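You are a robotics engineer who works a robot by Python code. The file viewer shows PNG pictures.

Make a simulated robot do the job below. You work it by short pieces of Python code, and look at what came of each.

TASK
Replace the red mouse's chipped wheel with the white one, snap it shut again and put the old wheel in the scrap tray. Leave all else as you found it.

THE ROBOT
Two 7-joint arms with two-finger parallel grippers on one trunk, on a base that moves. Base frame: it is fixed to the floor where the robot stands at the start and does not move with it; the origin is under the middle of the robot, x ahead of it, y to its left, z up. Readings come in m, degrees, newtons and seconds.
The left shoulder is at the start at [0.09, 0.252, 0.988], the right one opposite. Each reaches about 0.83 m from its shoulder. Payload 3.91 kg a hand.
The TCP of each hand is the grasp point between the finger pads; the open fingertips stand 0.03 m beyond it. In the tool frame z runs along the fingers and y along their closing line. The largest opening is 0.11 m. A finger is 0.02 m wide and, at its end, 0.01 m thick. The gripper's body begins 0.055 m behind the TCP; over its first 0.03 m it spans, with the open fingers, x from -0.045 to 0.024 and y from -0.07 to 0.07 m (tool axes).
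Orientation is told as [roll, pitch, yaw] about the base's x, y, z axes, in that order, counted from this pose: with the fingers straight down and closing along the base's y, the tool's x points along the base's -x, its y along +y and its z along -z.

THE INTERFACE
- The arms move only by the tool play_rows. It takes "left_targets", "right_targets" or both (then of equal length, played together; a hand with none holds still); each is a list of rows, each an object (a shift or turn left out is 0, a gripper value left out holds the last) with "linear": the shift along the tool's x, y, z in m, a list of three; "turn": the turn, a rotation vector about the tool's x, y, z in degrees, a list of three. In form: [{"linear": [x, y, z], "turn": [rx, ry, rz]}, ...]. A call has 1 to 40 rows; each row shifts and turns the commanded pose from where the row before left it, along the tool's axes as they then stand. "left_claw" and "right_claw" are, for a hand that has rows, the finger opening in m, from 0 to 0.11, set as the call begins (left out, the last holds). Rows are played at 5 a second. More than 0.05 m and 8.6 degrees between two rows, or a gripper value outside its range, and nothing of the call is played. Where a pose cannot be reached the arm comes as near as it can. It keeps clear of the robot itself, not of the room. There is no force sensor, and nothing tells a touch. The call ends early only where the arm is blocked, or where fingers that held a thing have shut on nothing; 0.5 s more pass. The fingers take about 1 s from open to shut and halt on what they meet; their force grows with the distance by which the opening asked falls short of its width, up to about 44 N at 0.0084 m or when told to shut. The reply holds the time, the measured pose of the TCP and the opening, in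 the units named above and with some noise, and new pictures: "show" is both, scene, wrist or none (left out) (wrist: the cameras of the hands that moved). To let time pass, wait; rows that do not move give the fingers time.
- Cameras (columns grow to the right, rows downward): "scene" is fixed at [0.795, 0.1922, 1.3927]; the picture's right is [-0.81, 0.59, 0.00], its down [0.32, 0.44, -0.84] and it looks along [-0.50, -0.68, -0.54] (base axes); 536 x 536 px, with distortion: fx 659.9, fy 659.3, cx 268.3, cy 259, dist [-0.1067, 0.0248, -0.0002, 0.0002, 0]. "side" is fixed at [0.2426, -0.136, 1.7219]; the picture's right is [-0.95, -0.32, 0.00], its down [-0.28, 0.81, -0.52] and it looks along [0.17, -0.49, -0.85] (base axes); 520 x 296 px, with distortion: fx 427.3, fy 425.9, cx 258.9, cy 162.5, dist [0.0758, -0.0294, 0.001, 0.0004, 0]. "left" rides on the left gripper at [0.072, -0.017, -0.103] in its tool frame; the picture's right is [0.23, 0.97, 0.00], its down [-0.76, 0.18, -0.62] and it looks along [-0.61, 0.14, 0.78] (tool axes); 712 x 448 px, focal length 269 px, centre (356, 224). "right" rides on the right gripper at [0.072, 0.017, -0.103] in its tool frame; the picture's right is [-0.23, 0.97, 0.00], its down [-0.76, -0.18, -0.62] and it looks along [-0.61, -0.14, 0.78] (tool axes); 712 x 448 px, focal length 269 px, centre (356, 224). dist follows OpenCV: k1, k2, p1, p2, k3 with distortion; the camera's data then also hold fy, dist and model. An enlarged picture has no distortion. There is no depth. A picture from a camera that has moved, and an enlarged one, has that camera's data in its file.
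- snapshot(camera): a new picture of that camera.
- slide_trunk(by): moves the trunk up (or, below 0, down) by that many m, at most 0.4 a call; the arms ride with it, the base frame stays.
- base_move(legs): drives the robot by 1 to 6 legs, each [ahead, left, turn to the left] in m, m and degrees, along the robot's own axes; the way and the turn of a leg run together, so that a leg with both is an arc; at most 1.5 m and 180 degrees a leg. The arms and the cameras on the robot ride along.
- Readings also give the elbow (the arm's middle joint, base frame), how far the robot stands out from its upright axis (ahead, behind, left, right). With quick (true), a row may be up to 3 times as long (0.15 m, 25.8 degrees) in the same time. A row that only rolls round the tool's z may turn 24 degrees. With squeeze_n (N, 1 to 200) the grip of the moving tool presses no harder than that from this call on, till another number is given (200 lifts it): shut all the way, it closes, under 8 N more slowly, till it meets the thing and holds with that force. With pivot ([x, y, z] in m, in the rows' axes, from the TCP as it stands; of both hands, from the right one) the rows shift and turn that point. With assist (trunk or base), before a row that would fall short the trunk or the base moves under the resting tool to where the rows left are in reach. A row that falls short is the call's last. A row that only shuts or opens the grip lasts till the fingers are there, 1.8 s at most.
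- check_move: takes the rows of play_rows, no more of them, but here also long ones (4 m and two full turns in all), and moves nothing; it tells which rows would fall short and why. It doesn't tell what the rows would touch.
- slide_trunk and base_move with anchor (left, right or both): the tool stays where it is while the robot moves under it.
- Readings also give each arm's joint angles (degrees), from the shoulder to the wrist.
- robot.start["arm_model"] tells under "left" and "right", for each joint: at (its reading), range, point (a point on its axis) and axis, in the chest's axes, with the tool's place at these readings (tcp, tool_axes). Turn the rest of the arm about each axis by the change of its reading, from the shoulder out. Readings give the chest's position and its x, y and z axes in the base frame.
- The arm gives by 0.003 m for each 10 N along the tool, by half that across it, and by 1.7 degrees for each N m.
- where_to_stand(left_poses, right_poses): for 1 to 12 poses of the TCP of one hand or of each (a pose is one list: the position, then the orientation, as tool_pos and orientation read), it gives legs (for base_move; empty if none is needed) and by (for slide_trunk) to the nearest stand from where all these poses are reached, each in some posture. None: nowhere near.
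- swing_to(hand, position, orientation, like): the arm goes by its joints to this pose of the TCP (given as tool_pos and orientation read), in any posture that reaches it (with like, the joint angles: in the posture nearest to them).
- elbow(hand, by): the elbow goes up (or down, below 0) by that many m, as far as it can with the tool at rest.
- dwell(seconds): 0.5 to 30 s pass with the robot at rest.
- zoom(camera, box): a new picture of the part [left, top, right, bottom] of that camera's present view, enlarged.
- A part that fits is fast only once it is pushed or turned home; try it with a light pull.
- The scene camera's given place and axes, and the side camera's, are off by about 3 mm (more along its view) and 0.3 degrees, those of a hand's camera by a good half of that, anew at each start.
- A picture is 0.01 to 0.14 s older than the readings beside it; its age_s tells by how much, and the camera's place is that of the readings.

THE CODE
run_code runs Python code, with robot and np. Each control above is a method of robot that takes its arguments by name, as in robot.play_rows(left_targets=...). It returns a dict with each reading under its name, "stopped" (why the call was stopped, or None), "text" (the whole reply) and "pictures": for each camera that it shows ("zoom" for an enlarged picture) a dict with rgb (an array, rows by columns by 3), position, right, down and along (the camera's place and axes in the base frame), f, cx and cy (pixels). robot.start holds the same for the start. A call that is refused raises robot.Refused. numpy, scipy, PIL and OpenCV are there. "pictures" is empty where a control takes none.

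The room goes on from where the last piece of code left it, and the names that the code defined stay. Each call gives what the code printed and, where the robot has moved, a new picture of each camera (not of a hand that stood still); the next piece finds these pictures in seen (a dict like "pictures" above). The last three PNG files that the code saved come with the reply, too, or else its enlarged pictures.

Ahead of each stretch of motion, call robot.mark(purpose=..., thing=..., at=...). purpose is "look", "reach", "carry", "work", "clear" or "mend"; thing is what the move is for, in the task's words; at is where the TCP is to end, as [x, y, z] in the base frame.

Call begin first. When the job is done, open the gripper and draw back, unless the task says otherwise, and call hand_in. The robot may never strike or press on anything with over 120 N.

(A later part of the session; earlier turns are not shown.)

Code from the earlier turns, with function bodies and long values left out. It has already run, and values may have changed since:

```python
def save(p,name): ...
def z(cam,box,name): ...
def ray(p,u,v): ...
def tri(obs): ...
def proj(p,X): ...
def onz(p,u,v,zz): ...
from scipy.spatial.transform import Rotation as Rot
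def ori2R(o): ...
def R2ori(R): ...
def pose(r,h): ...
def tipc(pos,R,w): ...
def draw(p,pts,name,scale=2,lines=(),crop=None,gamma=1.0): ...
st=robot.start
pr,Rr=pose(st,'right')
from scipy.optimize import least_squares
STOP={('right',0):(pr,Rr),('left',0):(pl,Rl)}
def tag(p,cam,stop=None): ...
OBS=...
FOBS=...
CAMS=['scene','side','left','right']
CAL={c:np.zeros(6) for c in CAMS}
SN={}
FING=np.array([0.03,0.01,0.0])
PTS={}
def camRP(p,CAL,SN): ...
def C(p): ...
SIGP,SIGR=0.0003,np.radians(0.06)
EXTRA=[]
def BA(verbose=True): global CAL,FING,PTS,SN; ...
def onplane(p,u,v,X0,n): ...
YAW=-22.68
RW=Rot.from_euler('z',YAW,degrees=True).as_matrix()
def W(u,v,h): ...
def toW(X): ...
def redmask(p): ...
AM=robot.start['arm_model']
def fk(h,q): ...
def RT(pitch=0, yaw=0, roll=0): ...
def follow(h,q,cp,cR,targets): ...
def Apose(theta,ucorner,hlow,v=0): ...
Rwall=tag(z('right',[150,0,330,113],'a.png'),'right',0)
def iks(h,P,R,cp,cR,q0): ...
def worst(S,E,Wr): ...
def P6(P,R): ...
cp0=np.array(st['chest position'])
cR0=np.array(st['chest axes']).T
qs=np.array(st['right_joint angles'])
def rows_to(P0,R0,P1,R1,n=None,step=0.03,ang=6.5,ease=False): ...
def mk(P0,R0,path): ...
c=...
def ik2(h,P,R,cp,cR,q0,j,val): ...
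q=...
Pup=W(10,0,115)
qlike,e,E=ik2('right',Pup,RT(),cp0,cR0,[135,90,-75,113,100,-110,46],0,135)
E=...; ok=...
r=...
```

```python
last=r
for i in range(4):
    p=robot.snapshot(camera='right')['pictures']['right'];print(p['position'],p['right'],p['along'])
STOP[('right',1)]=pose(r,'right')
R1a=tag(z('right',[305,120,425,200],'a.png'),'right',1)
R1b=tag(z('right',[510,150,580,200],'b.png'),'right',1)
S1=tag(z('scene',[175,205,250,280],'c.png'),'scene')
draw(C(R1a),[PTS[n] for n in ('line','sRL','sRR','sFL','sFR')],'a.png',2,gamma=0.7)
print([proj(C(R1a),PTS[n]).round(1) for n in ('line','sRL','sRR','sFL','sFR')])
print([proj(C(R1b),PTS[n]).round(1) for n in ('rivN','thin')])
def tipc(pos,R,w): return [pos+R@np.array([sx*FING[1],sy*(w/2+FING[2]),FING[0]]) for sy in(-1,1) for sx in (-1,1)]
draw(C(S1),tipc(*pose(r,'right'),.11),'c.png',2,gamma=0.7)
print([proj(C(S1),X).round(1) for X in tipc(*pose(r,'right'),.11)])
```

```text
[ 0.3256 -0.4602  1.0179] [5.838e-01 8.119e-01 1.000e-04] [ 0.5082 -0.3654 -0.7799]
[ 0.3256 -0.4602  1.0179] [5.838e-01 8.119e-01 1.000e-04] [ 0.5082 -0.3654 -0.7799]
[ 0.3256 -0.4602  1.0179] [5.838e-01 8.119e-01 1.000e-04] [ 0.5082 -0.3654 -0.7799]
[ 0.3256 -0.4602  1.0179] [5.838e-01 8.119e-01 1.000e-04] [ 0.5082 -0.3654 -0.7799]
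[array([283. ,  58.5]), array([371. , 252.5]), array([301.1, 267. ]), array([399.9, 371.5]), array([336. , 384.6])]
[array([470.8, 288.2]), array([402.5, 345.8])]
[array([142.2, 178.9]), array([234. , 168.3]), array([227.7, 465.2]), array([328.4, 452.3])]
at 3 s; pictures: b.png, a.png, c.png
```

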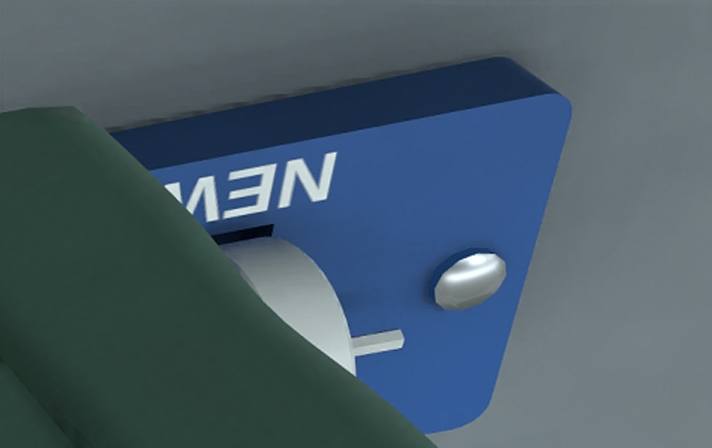

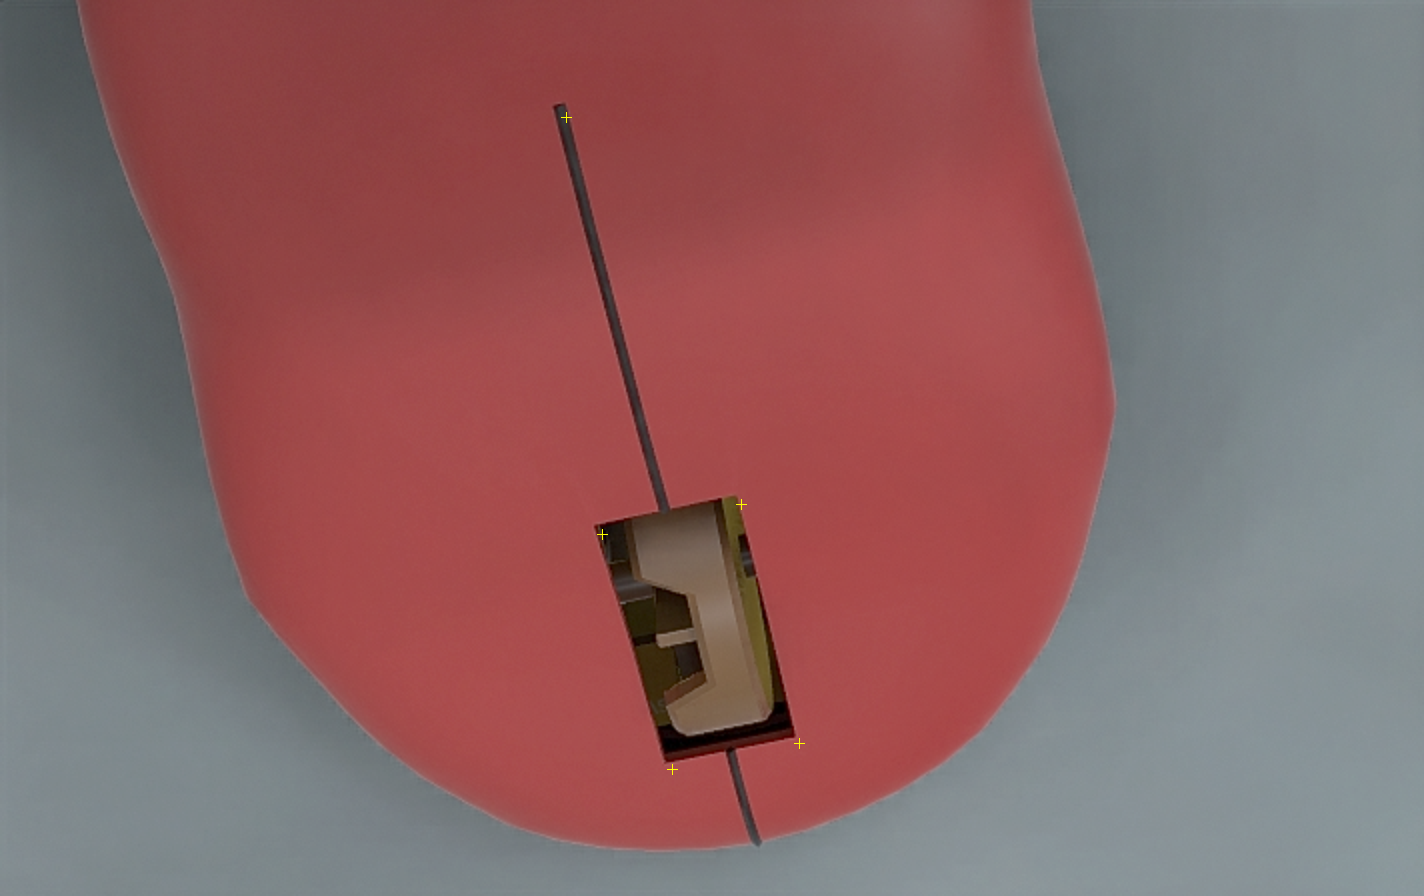

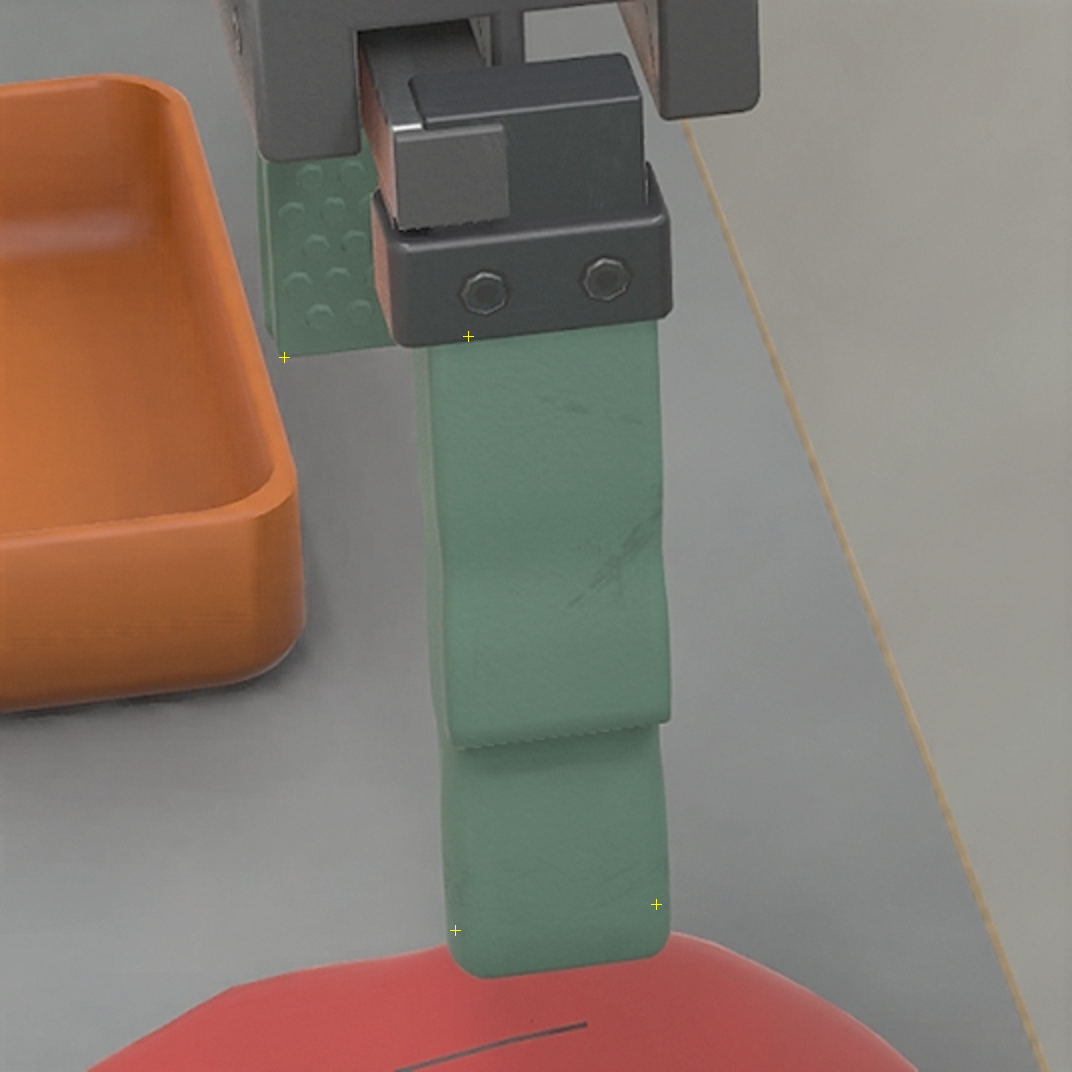

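```python
for n,(u,v) in dict(line=(279.7,52.5),sRL=(368,248),sRR=(297.5,262.7),sFL=(397,368),sFR=(333,381)).items(): OBS[n].append((R1a,u,v))
OBS['rivN'].append((R1b,470,282,2));OBS['thin'].append((R1b,402,339,2))
FOBS.append((S1,139,179,'right',1,.11,-1,-1))
BA()
for n in PTS: print(n,toW(PTS[n]))
cS=W(-480,280,-800);hS=YAW-23
x0,y0,h0=last['robot x, y, heading']
Pa,Ra=Apose(33,-70,42,v=25)
Q=Rot.from_euler('z',h0-hS,degrees=True).as_matrix()
Pa0=np.array([x0,y0,0])+Q@(Pa-cS);Ra0=Q@Ra
CMD={'left':(np.array(last['left_tool_pos']),ori2R([0,0,0])),'right':(Pup,RT())}
rows=mk(*CMD['left'],rows_to(*CMD['left'],Pa0,Ra0,n=10,ease=True))
print(toW(Pa0),Pa0,R2ori(Ra0))
c=robot.check_move(left_targets=rows);print(c['text'])
if 'every row is in reach' in c['text']:
    robot.mark(purpose='reach',thing="red mouse's base",at=[float(x) for x in Pa0])
    last=robot.play_rows(left_targets=rows,left_claw=0.08);print(last['text'])
```

```text
Traceback (most recent call last):
  File "code24", line 5, in <module>
    BA()
    ~~^^
  File "code15", line 49, in BA
    x0=np.concatenate([np.concatenate([CAL[c] for c in CAMS])]+[SN.get(s,np.zeros(6)) for s in stops]+[FING]+[PTS.get(n,tri([(C(p),u,v) for p,u,v in OBS[n]])[0]) for n in names])
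                                                                                                                                            ^^^^^
ValueError: too many values to unpack (expected 3)
at 3 s; pictures: none, as the robot has not moved
```

```python
def BA(verbose=True):
    global CAL,SN,FING,PTS
    names=list(OBS);stops=list(STOP)
    x0=np.concatenate([np.concatenate([CAL[c] for c in CAMS])]+[SN.get(s,np.zeros(6)) for s in stops]+[FING]+[PTS[n] if n in PTS else tri([(C(o[0]),o[1],o[2]) for o in OBS[n]])[0] for n in names])
    def un(x):
        cal={c:x[6*i:6*i+6] for i,c in enumerate(CAMS)};k=24
        sn={s:x[k+6*i:k+6*i+6] for i,s in enumerate(stops)};k+=6*len(stops)
        f=x[k:k+3];k+=3
        return cal,sn,f,{n:x[k+3*i:k+3*i+3] for i,n in enumerate(names)}
    def res(x,lab=None):
        cal,sn,f,pts=un(x);r=[];cache={}
        def pj(p,X):
            if id(p) not in cache: cache[id(p)]=camRP(p,cal,sn)
            R,o=cache[id(p)];d=R.T@(X-o);return np.array([p['cx']+p['f']*d[0]/d[2],p['cy']+p['f']*d[1]/d[2]])
        for n in names:
            for ob in OBS[n]:
                p,u,v=ob[:3];s=ob[3] if len(ob)>3 else 1.0
                e=pj(p,pts[n])-[u,v];r.append(e/s)
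                if lab is not None: lab.append((n,p['cam'],p['stop'],e.round(1)))
        for p,u,v,h,s,w,sx,sy in FOBS:
            t,R=STOP[(h,s)];n=sn[(h,s)];R=Rot.from_rotvec(n[3:]).as_matrix()@R
            e=pj(p,t+n[:3]+R@np.array([sx*f[1],sy*(w/2+f[2]),f[0]]))-[u,v];r.append(e/(2.5 if p['cam']==h else 1.2))
            if lab is not None: lab.append(('f',h,s,p['cam'],sx,sy,e.round(1)))
        for c in CAMS:
            k=1 if c in('scene','side') else 0.55
            r.append(cal[c]/(k*np.array([.002,.002,.004,.0035,.0035,.0035])))
        for s in stops: r.append(sn[s]/np.array([SIGP]*3+[SIGR]*3))
        r.append((f-[0.03,0.01,0])/[0.003,0.001,0.0005])
        for g in EXTRA: r.append(np.atleast_1d(g(pts)))
        return np.concatenate(r)
    s=least_squares(res,x0,x_scale=1e-3,loss='soft_l1',f_scale=2)
    CAL,SN,FING,PTS=un(s.x)
    cov=np.linalg.inv(s.jac.T@s.jac);sd=un(np.sqrt(np.diag(cov)))
    lab=[];res(s.x,lab)
    if verbose:
        print('cost',s.cost)
        for l in lab:
            if np.abs(l[-1]).max()>2.5: print(l)
        for c in CAMS: print(c,(CAL[c][:3]*1000).round(1),np.degrees(CAL[c][3:]).round(2))
        for k in stops: print(k,(SN[k][:3]*1000).round(2),np.degrees(SN[k][3:]).round(2))
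        print('fing',FING.round(4),sd[2].round(4))
        for n in names: print(n,toW(PTS[n]),(sd[3][n]*1000).round(1))
BA()
cS=W(-480,280,-800);hS=YAW-23
x0,y0,h0=last['robot x, y, heading']
Pa,Ra=Apose(33,-70,42,v=25)
Q=Rot.from_euler('z',h0-hS,degrees=True).as_matrix()
Pa0=np.array([x0,y0,0])+Q@(Pa-cS);Ra0=Q@Ra
CMD={'left':(np.array(last['left_tool_pos']),ori2R([0,0,0])),'right':(Pup,RT())}
rows=mk(*CMD['left'],rows_to(*CMD['left'],Pa0,Ra0,n=10,ease=True))
print(toW(Pa0),Pa0,R2ori(Ra0))
c=robot.check_move(left_targets=rows);print(c['text'])
if 'every row is in reach' in c['text']:
    robot.mark(purpose='reach',thing="red mouse's base",at=[float(x) for x in Pa0])
    last=robot.play_rows(left_targets=rows,left_claw=0.08);print(last['text'])
```

```text
cost 14.669738669555068
scene [1.4 3.2 0.3] [-0.24  0.16 -0.18]
side [0.2 0.9 0.3] [-0.08  0.04 -0.  ]
left [0.2 1.8 0.8] [-0.02 -0.06  0.06]
right [ 0.5 -0.   0.9] [ 0.06 -0.03  0.02]
('right', 0) [-0.3   0.03 -0.07] [ 0.02  0.02 -0.01]
('left', 0) [ 0.01 -0.09  0.11] [-0.03 -0.    0.  ]
('right', 1) [ 0.31 -0.    0.03] [-0.   -0.01 -0.01]
fing [0.0279 0.0098 0.0008] [0.0011 0.0001 0.0001]
rivN [ 93.7 163.2   9.2] [0.4 0.4 1.1]
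rivF [ 93.8 117.1   8.9] [0.6 0.4 1.3]
thin [ 94.5 154.   15.2] [0.4 0.4 1.1]
thick [ 95.  129.   14.8] [0.6 0.4 1.3]
line [-0.4 -0.1 34.7] [0.3 0.3 1.2]
sRL [30.1  4.7 28.8] [0.3 0.3 1.2]
sRR [30.  -5.1 29. ] [0.3 0.4 1.2]
sFL [52.9  4.6 22.9] [0.3 0.4 1.2]
sFR [52.9 -5.1 23.1] [0.3 0.4 1.2]
y1 [ 58.8 269.6   8.7] [0.4 0.4 1.1]
y2 [ 58.8 412.2   9.2] [0.5 0.4 1.2]
w1 [ -5.1 463.6   5.1] [0.7 0.4 1.4]
[-89.6 408.9  65.6] [ 0.4521635  -0.08821849  0.8656366 ] [-1.59027734e-15 -5.70000000e+01  2.29000000e+01]
left hand would fall short: row 8, 9, 10 (row 8: the arm would meet the robot's body; short by 0.007 m and 3.0 degrees; the last pose is in reach with the trunk moved by 0.2 m; with assist the robot looks for a place from which the rows are in reach)
at 3 s; pictures: scene, side
```

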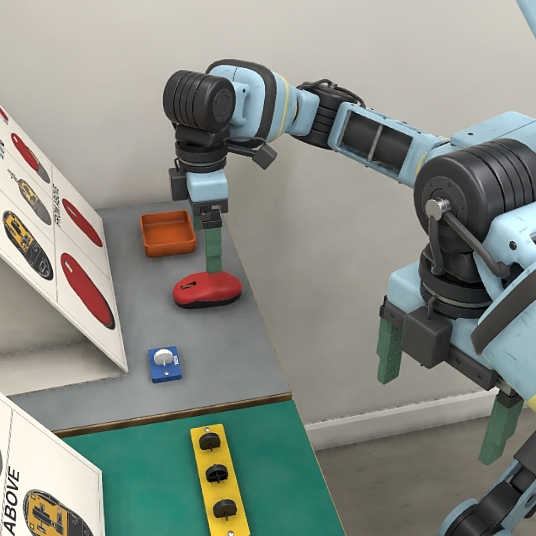

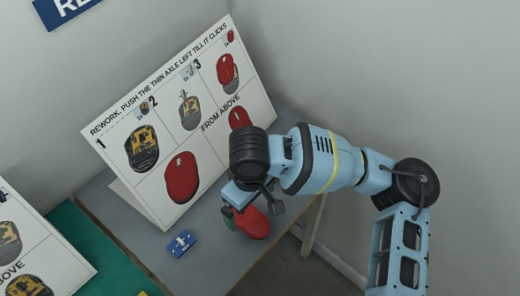

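```python
def rel(stand,P,R):
    cS=W(stand[0],stand[1],-800);Q=Rot.from_euler('z',h0-(YAW+stand[2]),degrees=True).as_matrix()
    return np.array([x0,y0,0])+Q@(P-cS),Q@R
for stand in [(-480,280,-23),(-500,280,-22),(-515,270,-20),(-530,260,-17),(-540,240,-14),(-520,240,-15),(-550,220,-10)]:
    a=rel(stand,*Apose(33,-45,35,v=20));b=rel(stand,*Apose(33,-9,1,v=-5))
    c=robot.check_move(left_targets=mk(*CMD['left'],rows_to(*CMD['left'],*a,n=10)+rows_to(*a,*b,n=3)))
    print(stand,c['text'])
    cu,cv,hd=stand;c=W(cu,cv,-800);Rz=Rot.from_euler('z',YAW+hd,degrees=True).as_matrix()
    cp=c+Rz@(np.array(st['chest position'])-[0.0019,-0.0016,0]);cR_=Rz@np.array(st['chest axes']).T
    q,e,E,S,Wr=iks('left',*Apose(33,-9,1),cp,cR_,[114,-15,-80,75,22,-101,98]);print('  L',q.round(),round(e,1),E)
    for T in [(6,0,43),(55,-165,50),(95,141,48)]:
        q,e,E,S,Wr=iks('right',W(*T),RT(),cp,cR_,[130,30,-90,80,92,-85,40]);print('  R',q.round(),round(e,1),E,'worst v',round(worst(S,E,Wr)))
```

```text
(-480, 280, -23) left hand would fall short: row 10 (row 10: the arm would meet the robot's body; short by 0.011 m and 5.0 degrees; another posture of the arm reaches the last pose; with assist the robot looks for a place from which the rows are in reach)
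  L [ 137.  -15. -109.   91.   55. -104.  128.] 0.0 [-57.8 253.5 235.5]
  R [135.  20. -95.  87.  99. -88.  43.] 0.0 [-237.4 -189.8  237. ] worst v -191
  R [134.  24. -96.  61.  98. -91.  13.] 0.0 [-250.6 -207.   229.9] worst v -208
  R [134. -12. -93.  49.  98. -91.  37.] 0.0 [-167.3  -21.3  227. ] worst v -22
(-500, 280, -22) left hand would fall short: row 10 (row 10: the arm would meet the robot's body; short by 0.006 m and 3.0 degrees; another posture of the arm reaches the last pose; with assist the robot looks for a place from which the rows are in reach)
  L [ 135.  -14. -108.   88.   52. -103.  124.] 0.0 [-72.5 264.6 226.3]
  R [135.  19. -95.  83.  99. -89.  41.] 0.0 [-244.8 -179.8  235.9] worst v -181
  R [134.  21. -96.  54.  98. -92.  10.] 0.0 [-252.2 -191.3  227.9] worst v -192
  R [133. -15. -92.  39.  97. -92.  32.] 0.0 [-180.4    2.6  222.4] worst v 2
(-515, 270, -20) left hand would fall short: row 10 (row 10: the arm would meet the robot's body; short by 0.006 m and 2.0 degrees; another posture of the arm reaches the last pose; with assist the robot looks for a place from which the rows are in reach)
  L [ 133.  -13. -107.   88.   49. -102.  121.] 0.0 [-84.2 272.3 219.4]
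  R [135.  19. -95.  81.  99. -89.  41.] 0.0 [-244.  -180.9  235.2] worst v -182
  R [134.  22. -96.  53.  97. -92.  11.] 0.0 [-252.  -193.9  227.3] worst v -195
  R [132. -17. -92.  33.  96. -93.  30.] 0.0 [-185.8   14.3  219.6] worst v 14
(-530, 260, -17) left hand would fall short: row 10 (row 10: the arm would meet the robot's body; short by 0.008 m and 3.0 degrees; another posture of the arm reaches the last pose; with assist the robot looks for a place from which the rows are in reach)
  L [ 131.  -13. -105.   86.   45. -101.  117.] 0.0 [-100.4  282.4  206.4]
  R [135.  21. -96.  81.  98. -89.  42.] 0.0 [-241.1 -184.9  234.5] worst v -186
  R [134.  24. -96.  54.  97. -92.  12.] 0.0 [-251.2 -201.3  227. ] worst v -202
  R [132. -16. -91.  30.  95. -93.  29.] 0.0 [-187.5   18.3  218.3] worst v 18
(-540, 240, -14) left hand would fall short: row 10 (row 10: the arm would meet the robot's body; short by 0.005 m and 2.0 degrees; another posture of the arm reaches the last pose; with assist the robot looks for a place from which the rows are in reach)
  L [ 130.  -13. -104.   86.   42. -100.  114.] 0.0 [-110.5  287.1  201. ]
  R [135.  22. -96.  82.  98. -89.  45.] 0.0 [-232.3 -196.1  234.3] worst v -197
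  R [134.  27. -96.  58.  97. -92.  16.] 0.0 [-248.2 -221.4  227.7] worst v -222
  R [132. -15. -91.  29.  95. -93.  30.] 0.0 [-184.8   12.2  217.9] worst v 12
(-520, 240, -15) left hand would fall short: row 10 (row 10: the arm would meet the robot's body; short by 0.005 m and 2.0 degrees; another posture of the arm reaches the last pose; with assist the robot looks for a place from which the rows are in reach)
  L [ 132.  -14. -105.   90.   46. -102.  119.] 0.0 [-92.1 277.3 213.6]
  R [135.  23. -95.  86.  98. -89.  48.] 0.0 [-223.4 -206.5  235.4] worst v -208
  R [135.  30. -96.  64.  97. -91.  19.] 0.0 [-244.9 -237.   229.3] worst v -238
  R [133. -11. -93.  41.  97. -92.  37.] 0.0 [-167.9  -20.   223.4] worst v -20
(-550, 220, -10) left hand would fall short: row 10 (row 10: the arm would meet the robot's body; short by 0.008 m and 3.0 degrees; the last pose is in reach with the trunk moved by 0.05 m; with assist the robot looks for a place from which the rows are in reach)
  L [ 126.  -13. -100.   86.   37. -100.  110.] 0.0 [-125.6  295.1  183.4]
  R [135.  25. -96.  84.  98. -89.  48.] 0.0 [-221.  -209.1  233.8] worst v -210
  R [135.  32. -96.  63.  97. -92.  20.] 0.0 [-243.2 -243.6  227.8] worst v -244
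  R [132. -11. -92.  32.  96. -93.  34.] 0.0 [-176.6   -4.4  219.2] worst v -4
at 3 s; pictures: scene, side
```

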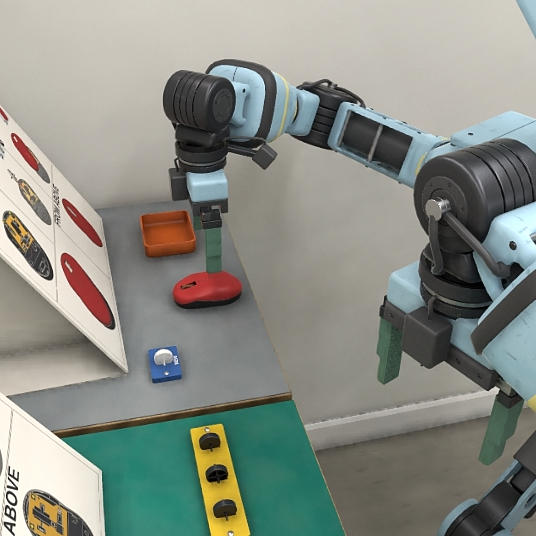

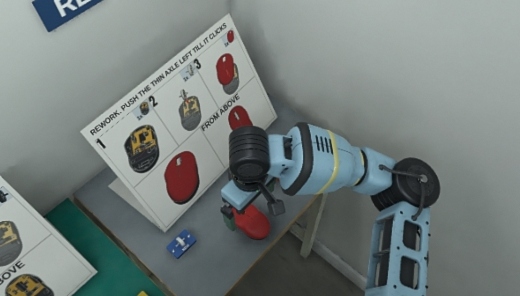

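```python
for stand in [(-480,280,-23),(-480,260,-20)]:
  for uu,hh in [(-9,1),(-20,35),(-45,20)]:
    a=rel(stand,*Apose(33,uu,hh,v=80));b=rel(stand,*Apose(33,uu,hh,v=-120))
    c=robot.check_move(left_targets=mk(*CMD['left'],rows_to(*CMD['left'],*a,n=10)+rows_to(*a,*b,n=20)))
    print(stand,uu,hh,c['text'][:50],'...',c['text'][c['text'].find('('):][:110])
```

```text
(-480, 280, -23) -9 1 left hand would fall short: row 18, 21, 22, 23, 24 ... (row 18: the arm would meet the robot's body; short by 0.01 m and 0.0 degrees; no clear posture reaches the la
(-480, 280, -23) -20 35 left hand would fall short: row 17, 18, 19, 20, 21 ... (row 17: the arm would meet the robot's body; short by 0.008 m and 0.0 degrees; no clear posture reaches the l
(-480, 280, -23) -45 20 left hand would fall short: row 15, 16, 17, 18, 19 ... (row 15: the arm would meet the robot's body; short by 0.01 m and 0.0 degrees; no clear posture reaches the la
(-480, 260, -20) -9 1 left hand would fall short: row 18, 21, 22, 23, 24 ... (row 18: the arm would meet the robot's body; short by 0.009 m and 0.0 degrees; no clear posture reaches the l
(-480, 260, -20) -20 35 left hand would fall short: row 17, 18, 19, 20, 21 ... (row 17: the arm would meet the robot's body; short by 0.01 m and 0.0 degrees; no clear posture reaches the la
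(-480, 260, -20) -45 20 left hand would fall short: row 14, 15, 16, 17, 18 ... (row 14: the arm would meet the robot's body; short by 0.007 m and 0.0 degrees; no clear posture reaches the l
at 3 s; pictures: scene, side
```

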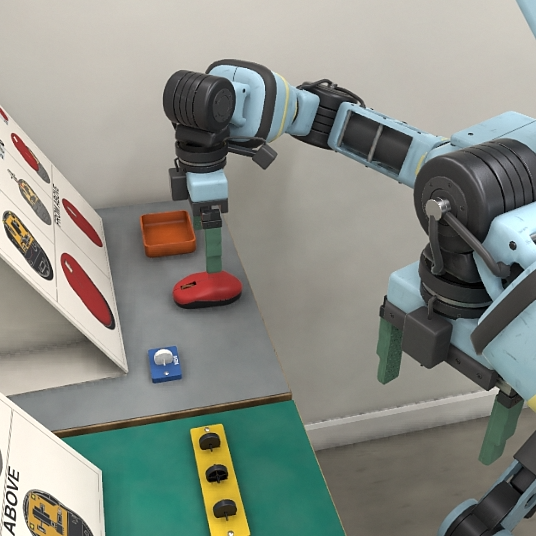

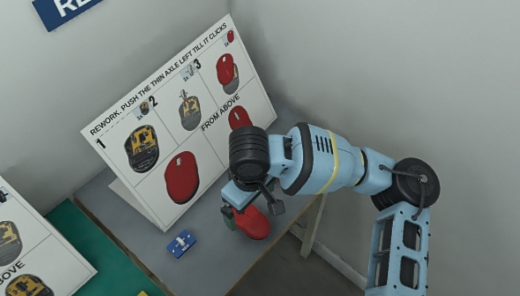

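```python
import re
def mirror(P,R):
    M=np.diag([1,-1,1.]);return M@P,M@R@M
def firstfail(t):
    m=re.search(r'\(row (\d+)',t);return int(m.group(1)) if m else None
for stand in [(-480,280,-23),(-480,280,-28),(-470,260,-25),(-500,250,-22),(-450,280,-32),(-500,230,-18)]:
    a=rel(stand,*Apose(33,-9,1,v=80));b=rel(stand,*Apose(33,-9,1,v=-120))
    c=robot.check_move(left_targets=mk(*CMD['left'],rows_to(*CMD['left'],*a,n=10)+rows_to(*a,*b,n=20)));k=firstfail(c['text'])
    b=rel(stand,*Apose(33,-9,1,v=-40));c=robot.check_move(left_targets=mk(*CMD['left'],rows_to(*CMD['left'],*a,n=10)+rows_to(*a,*b,n=12)))
    print(stand,'left fails at v',None if k is None else 80-10*(k-10),'| v=-40:',c['text'][c['text'].find('degrees'):][:80])
    a=mirror(*rel(stand,W(95,60,48),RT()));b=mirror(*rel(stand,W(95,260,48),RT()))
    c=robot.check_move(left_targets=mk(*CMD['left'],rows_to(*CMD['left'],*a,n=10)+rows_to(*a,*b,n=20)));k=firstfail(c['text'])
    print('    right fails at v',None if k is None else 60+10*(k-10),c['text'][c['text'].find('('):][:70])
    cu,cv,hd=stand;c=W(cu,cv,-800);Rz=Rot.from_euler('z',YAW+hd,degrees=True).as_matrix()
    cp=c+Rz@(np.array(st['chest position'])-[0.0019,-0.0016,0]);cR_=Rz@np.array(st['chest axes']).T
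    for T in [(6,0,43),(55,-165,50),(95,141,48)]:
        q,e,E,S,Wr=iks('right',W(*T),RT(),cp,cR_,[130,30,-90,80,92,-85,40]);print('    R',q.round(),round(e,1),E,'worst v',round(worst(S,E,Wr)))
```

```text
(-480, 280, -23) left fails at v 0 | v=-40: degrees; no clear posture reaches the last pose from here; it does with the base
    right fails at v 160 (row 20: the arm would meet the robot's body; short by 0.01 m and 0.0 
    R [135.  20. -95.  87.  99. -88.  43.] 0.0 [-237.4 -189.8  237. ] worst v -191
    R [134.  24. -96.  61.  98. -91.  13.] 0.0 [-250.6 -207.   229.9] worst v -208
    R [134. -12. -93.  49.  98. -91.  37.] 0.0 [-167.3  -21.3  227. ] worst v -22
(-480, 280, -28) left fails at v -40 | v=-40: degrees; another posture of the arm reaches the last pose; with assist the robot
    right fails at v 80 (row 12: the arm would meet the robot's body; short by 0.01 m and 0.0 
    R [135.  12. -95.  80.  99. -88.  40.] 0.0 [-249.7 -172.8  237. ] worst v -175
    R [134.  13. -96.  50.  98. -92.   8.] 0.0 [-253.  -179.5  227.6] worst v -181
    R [133. -23. -91.  34.  96. -93.  29.] 0.0 [-187.7   18.4  220. ] worst v 18
(-470, 260, -25) left fails at v -20 | v=-40: degrees; another posture of the arm reaches the last pose; with assist the robot
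    right fails at v 130 (row 17: the arm would meet the robot's body; short by 0.01 m and 0.0 
    R [136.  16. -95.  87.  99. -88.  46.] 0.0 [-229.6 -199.3  238.5] worst v -201
    R [135.  21. -96.  63.  98. -91.  16.] 0.0 [-247.9 -223.6  231.8] worst v -225
    R [133. -16. -92.  47.  98. -92.  38.] 0.0 [-165.1  -24.7  225.8] worst v -25
(-500, 250, -22) left fails at v -40 | v=-40: degrees; another posture of the arm reaches the last pose; with assist the robot
    right fails at v 110 (row 15: the arm would meet the robot's body; short by 0.01 m and 0.0 
    R [135.  16. -95.  83.  99. -88.  44.] 0.0 [-234.1 -193.9  237. ] worst v -195
    R [134.  20. -96.  58.  98. -91.  15.] 0.0 [-249.  -216.9  229.8] worst v -218
    R [132. -20. -91.  34.  96. -93.  32.] 0.0 [-180.5    3.1  220. ] worst v 3
(-450, 280, -32) left fails at v -40 | v=-40: degrees; another posture of the arm reaches the last pose; with assist the robot
    right fails at v 80 (row 12: the arm would meet the robot's body; short by 0.01 m and 0.0 
    R [135.  10. -95.  84.  99. -88.  41.] 0.0 [-245.3 -179.   238.9] worst v -181
    R [134.  12. -96.  55.  98. -91.  10.] 0.0 [-252.4 -189.9  230.2] worst v -191
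    R [133. -22. -91.  43.  97. -92.  34.] 0.0 [-177.2   -3.8  224. ] worst v -4
(-500, 230, -18) left fails at v -30 | v=-40: degrees; the last pose is in reach with the trunk moved by 0.1 m; with assist th
    right fails at v 140 (row 18: the arm would meet the robot's body; short by 0.006 m and 0.0
    R [135.  20. -95.  88.  99. -88.  50.] 0.0 [-215.9 -214.5  237.4] worst v -216
    R [135.  27. -96.  67.  98. -91.  22.] 0.0 [-241.4 -250.4  231.3] worst v -252
    R [133. -14. -93.  43.  98. -92.  39.] 0.0 [-161.9  -29.5  224.2] worst v -30
at 3 s; pictures: scene, side
```

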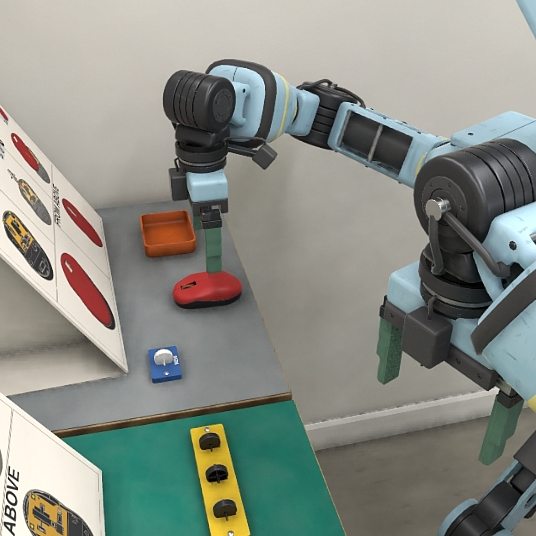

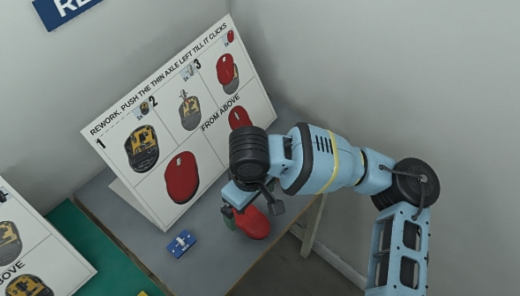

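```python
def chest(stand):
    cu,cv,hd=stand;c=W(cu,cv,-800);Rz=Rot.from_euler('z',YAW+hd,degrees=True).as_matrix()
    return c+Rz@(np.array(st['chest position'])-[0.0019,-0.0016,0]),Rz@np.array(st['chest axes']).T
print('wall',toW(onplane(C(Rwall),336,5,W(0,-332.5,0),RW[:,1])))
ht=onplane(C(Rwall),336,5,W(0,-332.5,0),RW[:,1])[2];print(toW(onz(C(Rwall),314,5,ht)))
for cu in (-440,-470,-500):
  for cv in (250,225,200):
    for hd in (-13,-17,-21,-25):
        cp,cR_=chest((cu,cv,hd))
        qL,e,E,S,Wr=iks('left',*Apose(33,-9,1),cp,cR_,[134,-15,-105,85,45,-101,118])
        qH,e,E,S,Wr=iks('right',W(95,141,48),RT(),cp,cR_,[133,-10,-93,45,98,-92,40])
        if qL[1]<-13 or qH[1]<-13: continue
        out=[]
        for T,R_ in [((6,0,43),RT()),((55,-165,50),RT()),((55,-165,50),RT(roll=-20))]:
            q,e,E,S,Wr=iks('right',W(*T),R_,cp,cR_,[135,20,-95,80,98,-88,40]);out.append(round(worst(S,E,Wr)))
        print((cu,cv,hd),'q2 L %.1f H %.1f (q4 %.0f)'%(qL[1],qH[1],qH[3]),out)
```

```text
wall [-157.8 -332.5 -709.9]
[-155.  -349.1 -709.9]
(-440, 200, -21) q2 L -12.6 H -12.7 (q4 61) [-252, -307, -282]
(-470, 200, -17) q2 L -12.0 H -10.6 (q4 56) [-246, -299, -274]
(-500, 225, -17) q2 L -11.7 H -12.5 (q4 45) [-221, -259, -238]
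(-500, 200, -13) q2 L -12.1 H -8.5 (q4 51) [-240, -290, -265]
at 3 s; pictures: none, as the robot has not moved
```

```python
for stand in [(-510,205,-14),(-520,200,-12),(-530,195,-11),(-520,190,-11.5),(-540,185,-8.5)]:
        cp,cR_=chest(stand)
        qL,e,E,S,Wr=iks('left',*Apose(33,-9,1),cp,cR_,[134,-15,-105,85,45,-101,118])
        qH,e,E,S,Wr=iks('right',W(95,141,48),RT(),cp,cR_,[133,-10,-93,45,98,-92,40])
        out=[]
        for T,R_ in [((6,0,43),RT()),((55,-165,50),RT()),((55,-165,50),RT(roll=-20))]:
            q,e,E,S,Wr=iks('right',W(*T),R_,cp,cR_,[135,20,-95,80,98,-88,40]);out.append(round(worst(S,E,Wr)))
        print(stand,'q2 L %.1f H %.1f (q4 %.0f)'%(qL[1],qH[1],qH[3]),out,W(stand[0],stand[1],0).round(3))
        a=rel(stand,*Apose(33,-9,1,v=80));b=rel(stand,*Apose(33,-9,1,v=-120))
        c=robot.check_move(left_targets=mk(*CMD['left'],rows_to(*CMD['left'],*a,n=10)+rows_to(*a,*b,n=20)));k=firstfail(c['text'])
        print('   left fails at v',None if k is None else 80-10*(k-10))
        a=mirror(*rel(stand,W(95,60,48),RT()));b=mirror(*rel(stand,W(95,260,48),RT()))
        c=robot.check_move(left_targets=mk(*CMD['left'],rows_to(*CMD['left'],*a,n=10)+rows_to(*a,*b,n=20)));k=firstfail(c['text'])
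        print('   right fails at v',None if k is None else 60+10*(k-10))
# elbow along the anchored way
for s in np.linspace(0,1,6):
    stand=(-539+s*19,315-s*115,22.6-s*34.6);cp,cR_=chest(stand)
    q,e,E,S,Wr=iks('right',Pup,RT(),cp,cR_,[135,50,-95,90,98,-100,45]);print(np.round(stand),q.round(),E,round(worst(S,E,Wr)))
```

```text
(-510, 205, -14) q2 L -10.9 H -12.0 (q4 44) [-230, -276, -252] [-0.014 -0.114  0.8  ]
   left fails at v -30
   right fails at v 150
(-520, 200, -12) q2 L -11.1 H -11.0 (q4 42) [-231, -278, -254] [-0.025 -0.115  0.8  ]
   left fails at v -30
   right fails at v 160
(-530, 195, -11) q2 L -10.5 H -12.4 (q4 38) [-229, -276, -252] [-0.037 -0.116  0.8  ]
   left fails at v -30
   right fails at v 150
(-520, 190, -11.5) q2 L -10.2 H -11.7 (q4 42) [-235, -286, -261] [-0.029 -0.124  0.8  ]
   left fails at v -30
   right fails at v 150
(-540, 185, -8.5) q2 L -10.7 H -11.1 (q4 37) [-233, -283, -257] [-0.05  -0.121  0.8  ]
   left fails at v -30
   right fails at v 160
[-539.  315.   23.] [ 58. 103. -11. 112. 106. -96.  42.] [-235.3 -182.9  265. ] -185
[-535.  292.   16.] [ 139.   77.  -84.  110.   99. -106.   50.] [-201.5 -205.6  214.1] -207
[-531.  269.    9.] [ 143.   63.  -91.  106.  101. -101.   53.] [-195.7 -220.3  238.5] -220
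[-528.  246.    2.] [143.  49. -93. 100. 103. -98.  54.] [-194.  -226.7  257.4] -227
[-524.  223.   -5.] [143.  35. -94.  93. 104. -95.  53.] [-197.  -226.3  269.9] -227
[-520.  200.  -12.] [143.  22. -94.  85. 105. -94.  51.] [-204.5 -220.2  276.8] -221
at 3 s; pictures: scene, side
```

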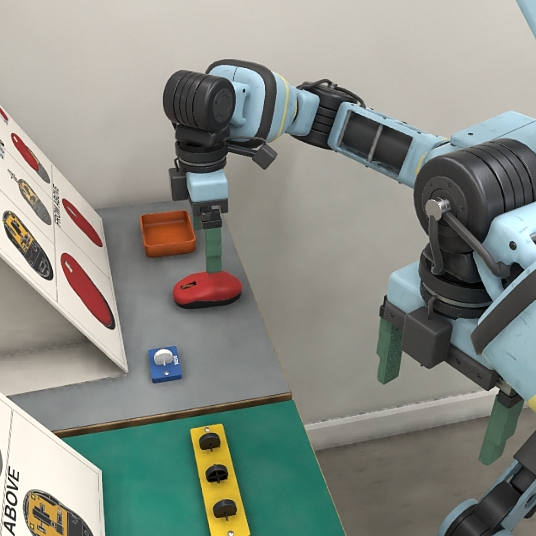

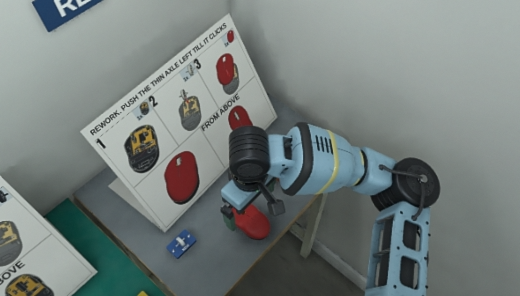

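```python
stand=(-515,195,-11.5)
Pa0,Ra0=rel(stand,*Apose(33,-55,45,v=70))
rows=mk(*CMD['left'],rows_to(*CMD['left'],Pa0,Ra0,n=10,ease=True))
c=robot.check_move(left_targets=rows);print(c['text'],toW(Pa0))
cS=W(stand[0],stand[1],-800);th=np.radians(YAW+stand[2]-h0)
d=Rot.from_euler('z',-np.radians(h0)-th/2).apply(cS-[x0,y0,0])/(np.sin(th/2)/(th/2));print(d,np.degrees(th))
if 'every row is in reach' in c['text']:
    robot.mark(purpose='reach',thing="red mouse's base",at=[float(x) for x in Apose(33,-55,45,v=70)[0]])
    last=robot.play_rows(left_targets=rows,left_claw=0.08);print(last['stopped'],last['left_tool_pos'],Pa0,last['left_orientation'],R2ori(Ra0))
    if last['stopped'] is None:
        last=robot.base_move(legs=[[float(d[0]),float(d[1]),float(np.degrees(th))]],anchor='right');print(last['text'])
        print(toW(last['left_tool_pos']),toW(last['right_tool_pos']),toW(last['right_elbow']),toW(last['robot x, y, heading'][:2]+[0]))
```

```text
every row is in reach [-111.4  453.3   68.6]
[ 0.01195004 -0.12376548  0.        ] -34.08
None [0.4488, -0.0407, 0.8699] [ 0.44917348 -0.03892958  0.8686366 ] [-0.1, -56.8, 11.6] [-7.9513867e-16 -5.7000000e+01  1.1400000e+01]
t: 10.8
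left_tool_pos: [0.3251, -0.4049, 0.8702]
left_orientation: [-0.2, -57.0, -22.9]
left_gripper_width: 0.0802
left_joint angles: [147.9, -5.5, -106.1, 118.2, 59.7, -104.1, 134.0]
left_elbow: [0.4109, -0.1837, 1.1006]
right_tool_pos: [0.3864, -0.5048, 0.9143]
right_orientation: [-0.2, 0.1, -23.0]
right_gripper_width: 0.11
right_joint angles: [128.2, 20.4, -72.2, 86.5, 90.6, -108.8, 55.2]
right_elbow: [0.1233, -0.633, 1.0084]
trunk travel left (down, up): [-0.246, 0.268]
robot x, y, heading: [-0.0278, -0.1224, -34.2]
stands out: [0.604, 0.322, 0.312, 0.415]
chest position: [0.0367, -0.1622, 0.999]
chest axes: [[0.6656, -0.4525, -0.5935], [0.5623, 0.827, 0.0], [0.4908, -0.3337, 0.8048]]
[-84.8  67.7  70.2] [ 10.3  -0.8 114.3] [-183.  -220.5  208.4] [-519.3  192.3 -800. ]
at 11 s; pictures: scene, left, side
```

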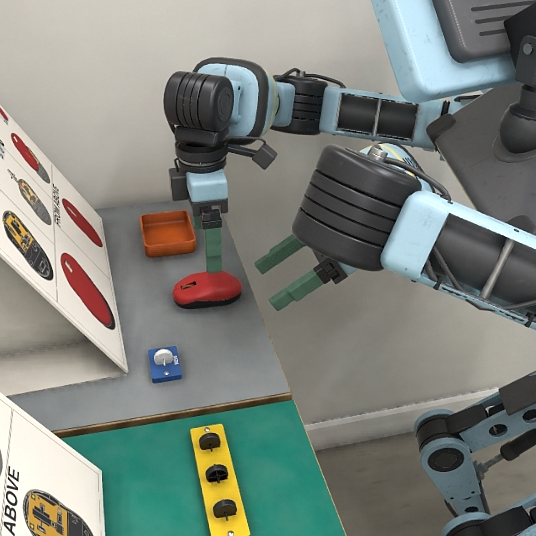

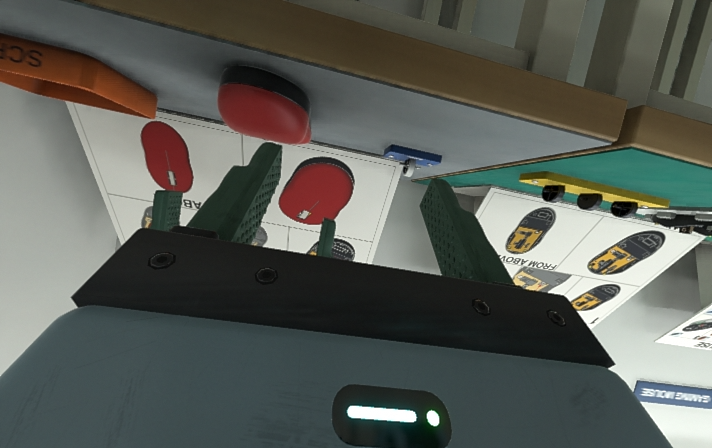

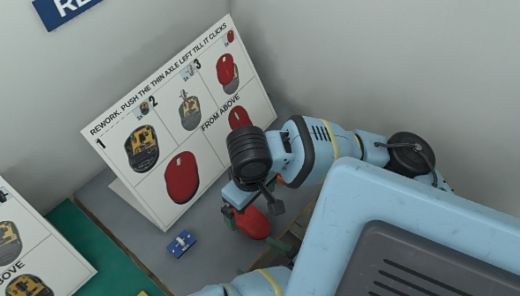

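```python
STOP[('left',2)]=pose(last,'left');STOP[('right',2)]=pose(last,'right')
L2a=tag(z('left',[378,138,448,182],'a.png'),'left',2)
L2b=tag(z('left',[205,58,325,150],'b.png'),'left',2)
L2c=tag(z('left',[140,170,350,250],'c.png'),'left',2)
draw(C(L2a),[PTS[n] for n in ('thin','thick','rivN','rivF')],'a.png',2,gamma=0.6)
seam=[(-38.9,0),(-35,13),(-30,19.3),(-25,23.2),(-20,26.1),(-15,28),(-10,29.2),(-5,29.7),(5,29.7)]
draw(C(L2b),[W(u,s*v,12.5) for u,v in seam for s in (1,-1)],'b.png',2,gamma=0.6)
draw(C(L2c),tipc(*pose(last,'right'),.11),'c.png',2,gamma=0.6)
CMD={h:pose(last,h) for h in ('left','right')}
print(robot.check_move(left_targets=mk(*CMD['left'],rows_to(*CMD['left'],*Apose(33,-40,25,v=8))+rows_to(*Apose(33,-40,25,v=8),*Apose(33,-9,1,v=0))))['text'])
print(robot.check_move(right_targets=mk(*CMD['right'],rows_to(*CMD['right'],W(95,141,90),RT())+rows_to(W(95,141,90),RT(),W(95,141,48),RT())))['text'])
```

```text
every row is in reach
every row is in reach
at 11 s; pictures: scene, side, a.png, b.png, c.png
```

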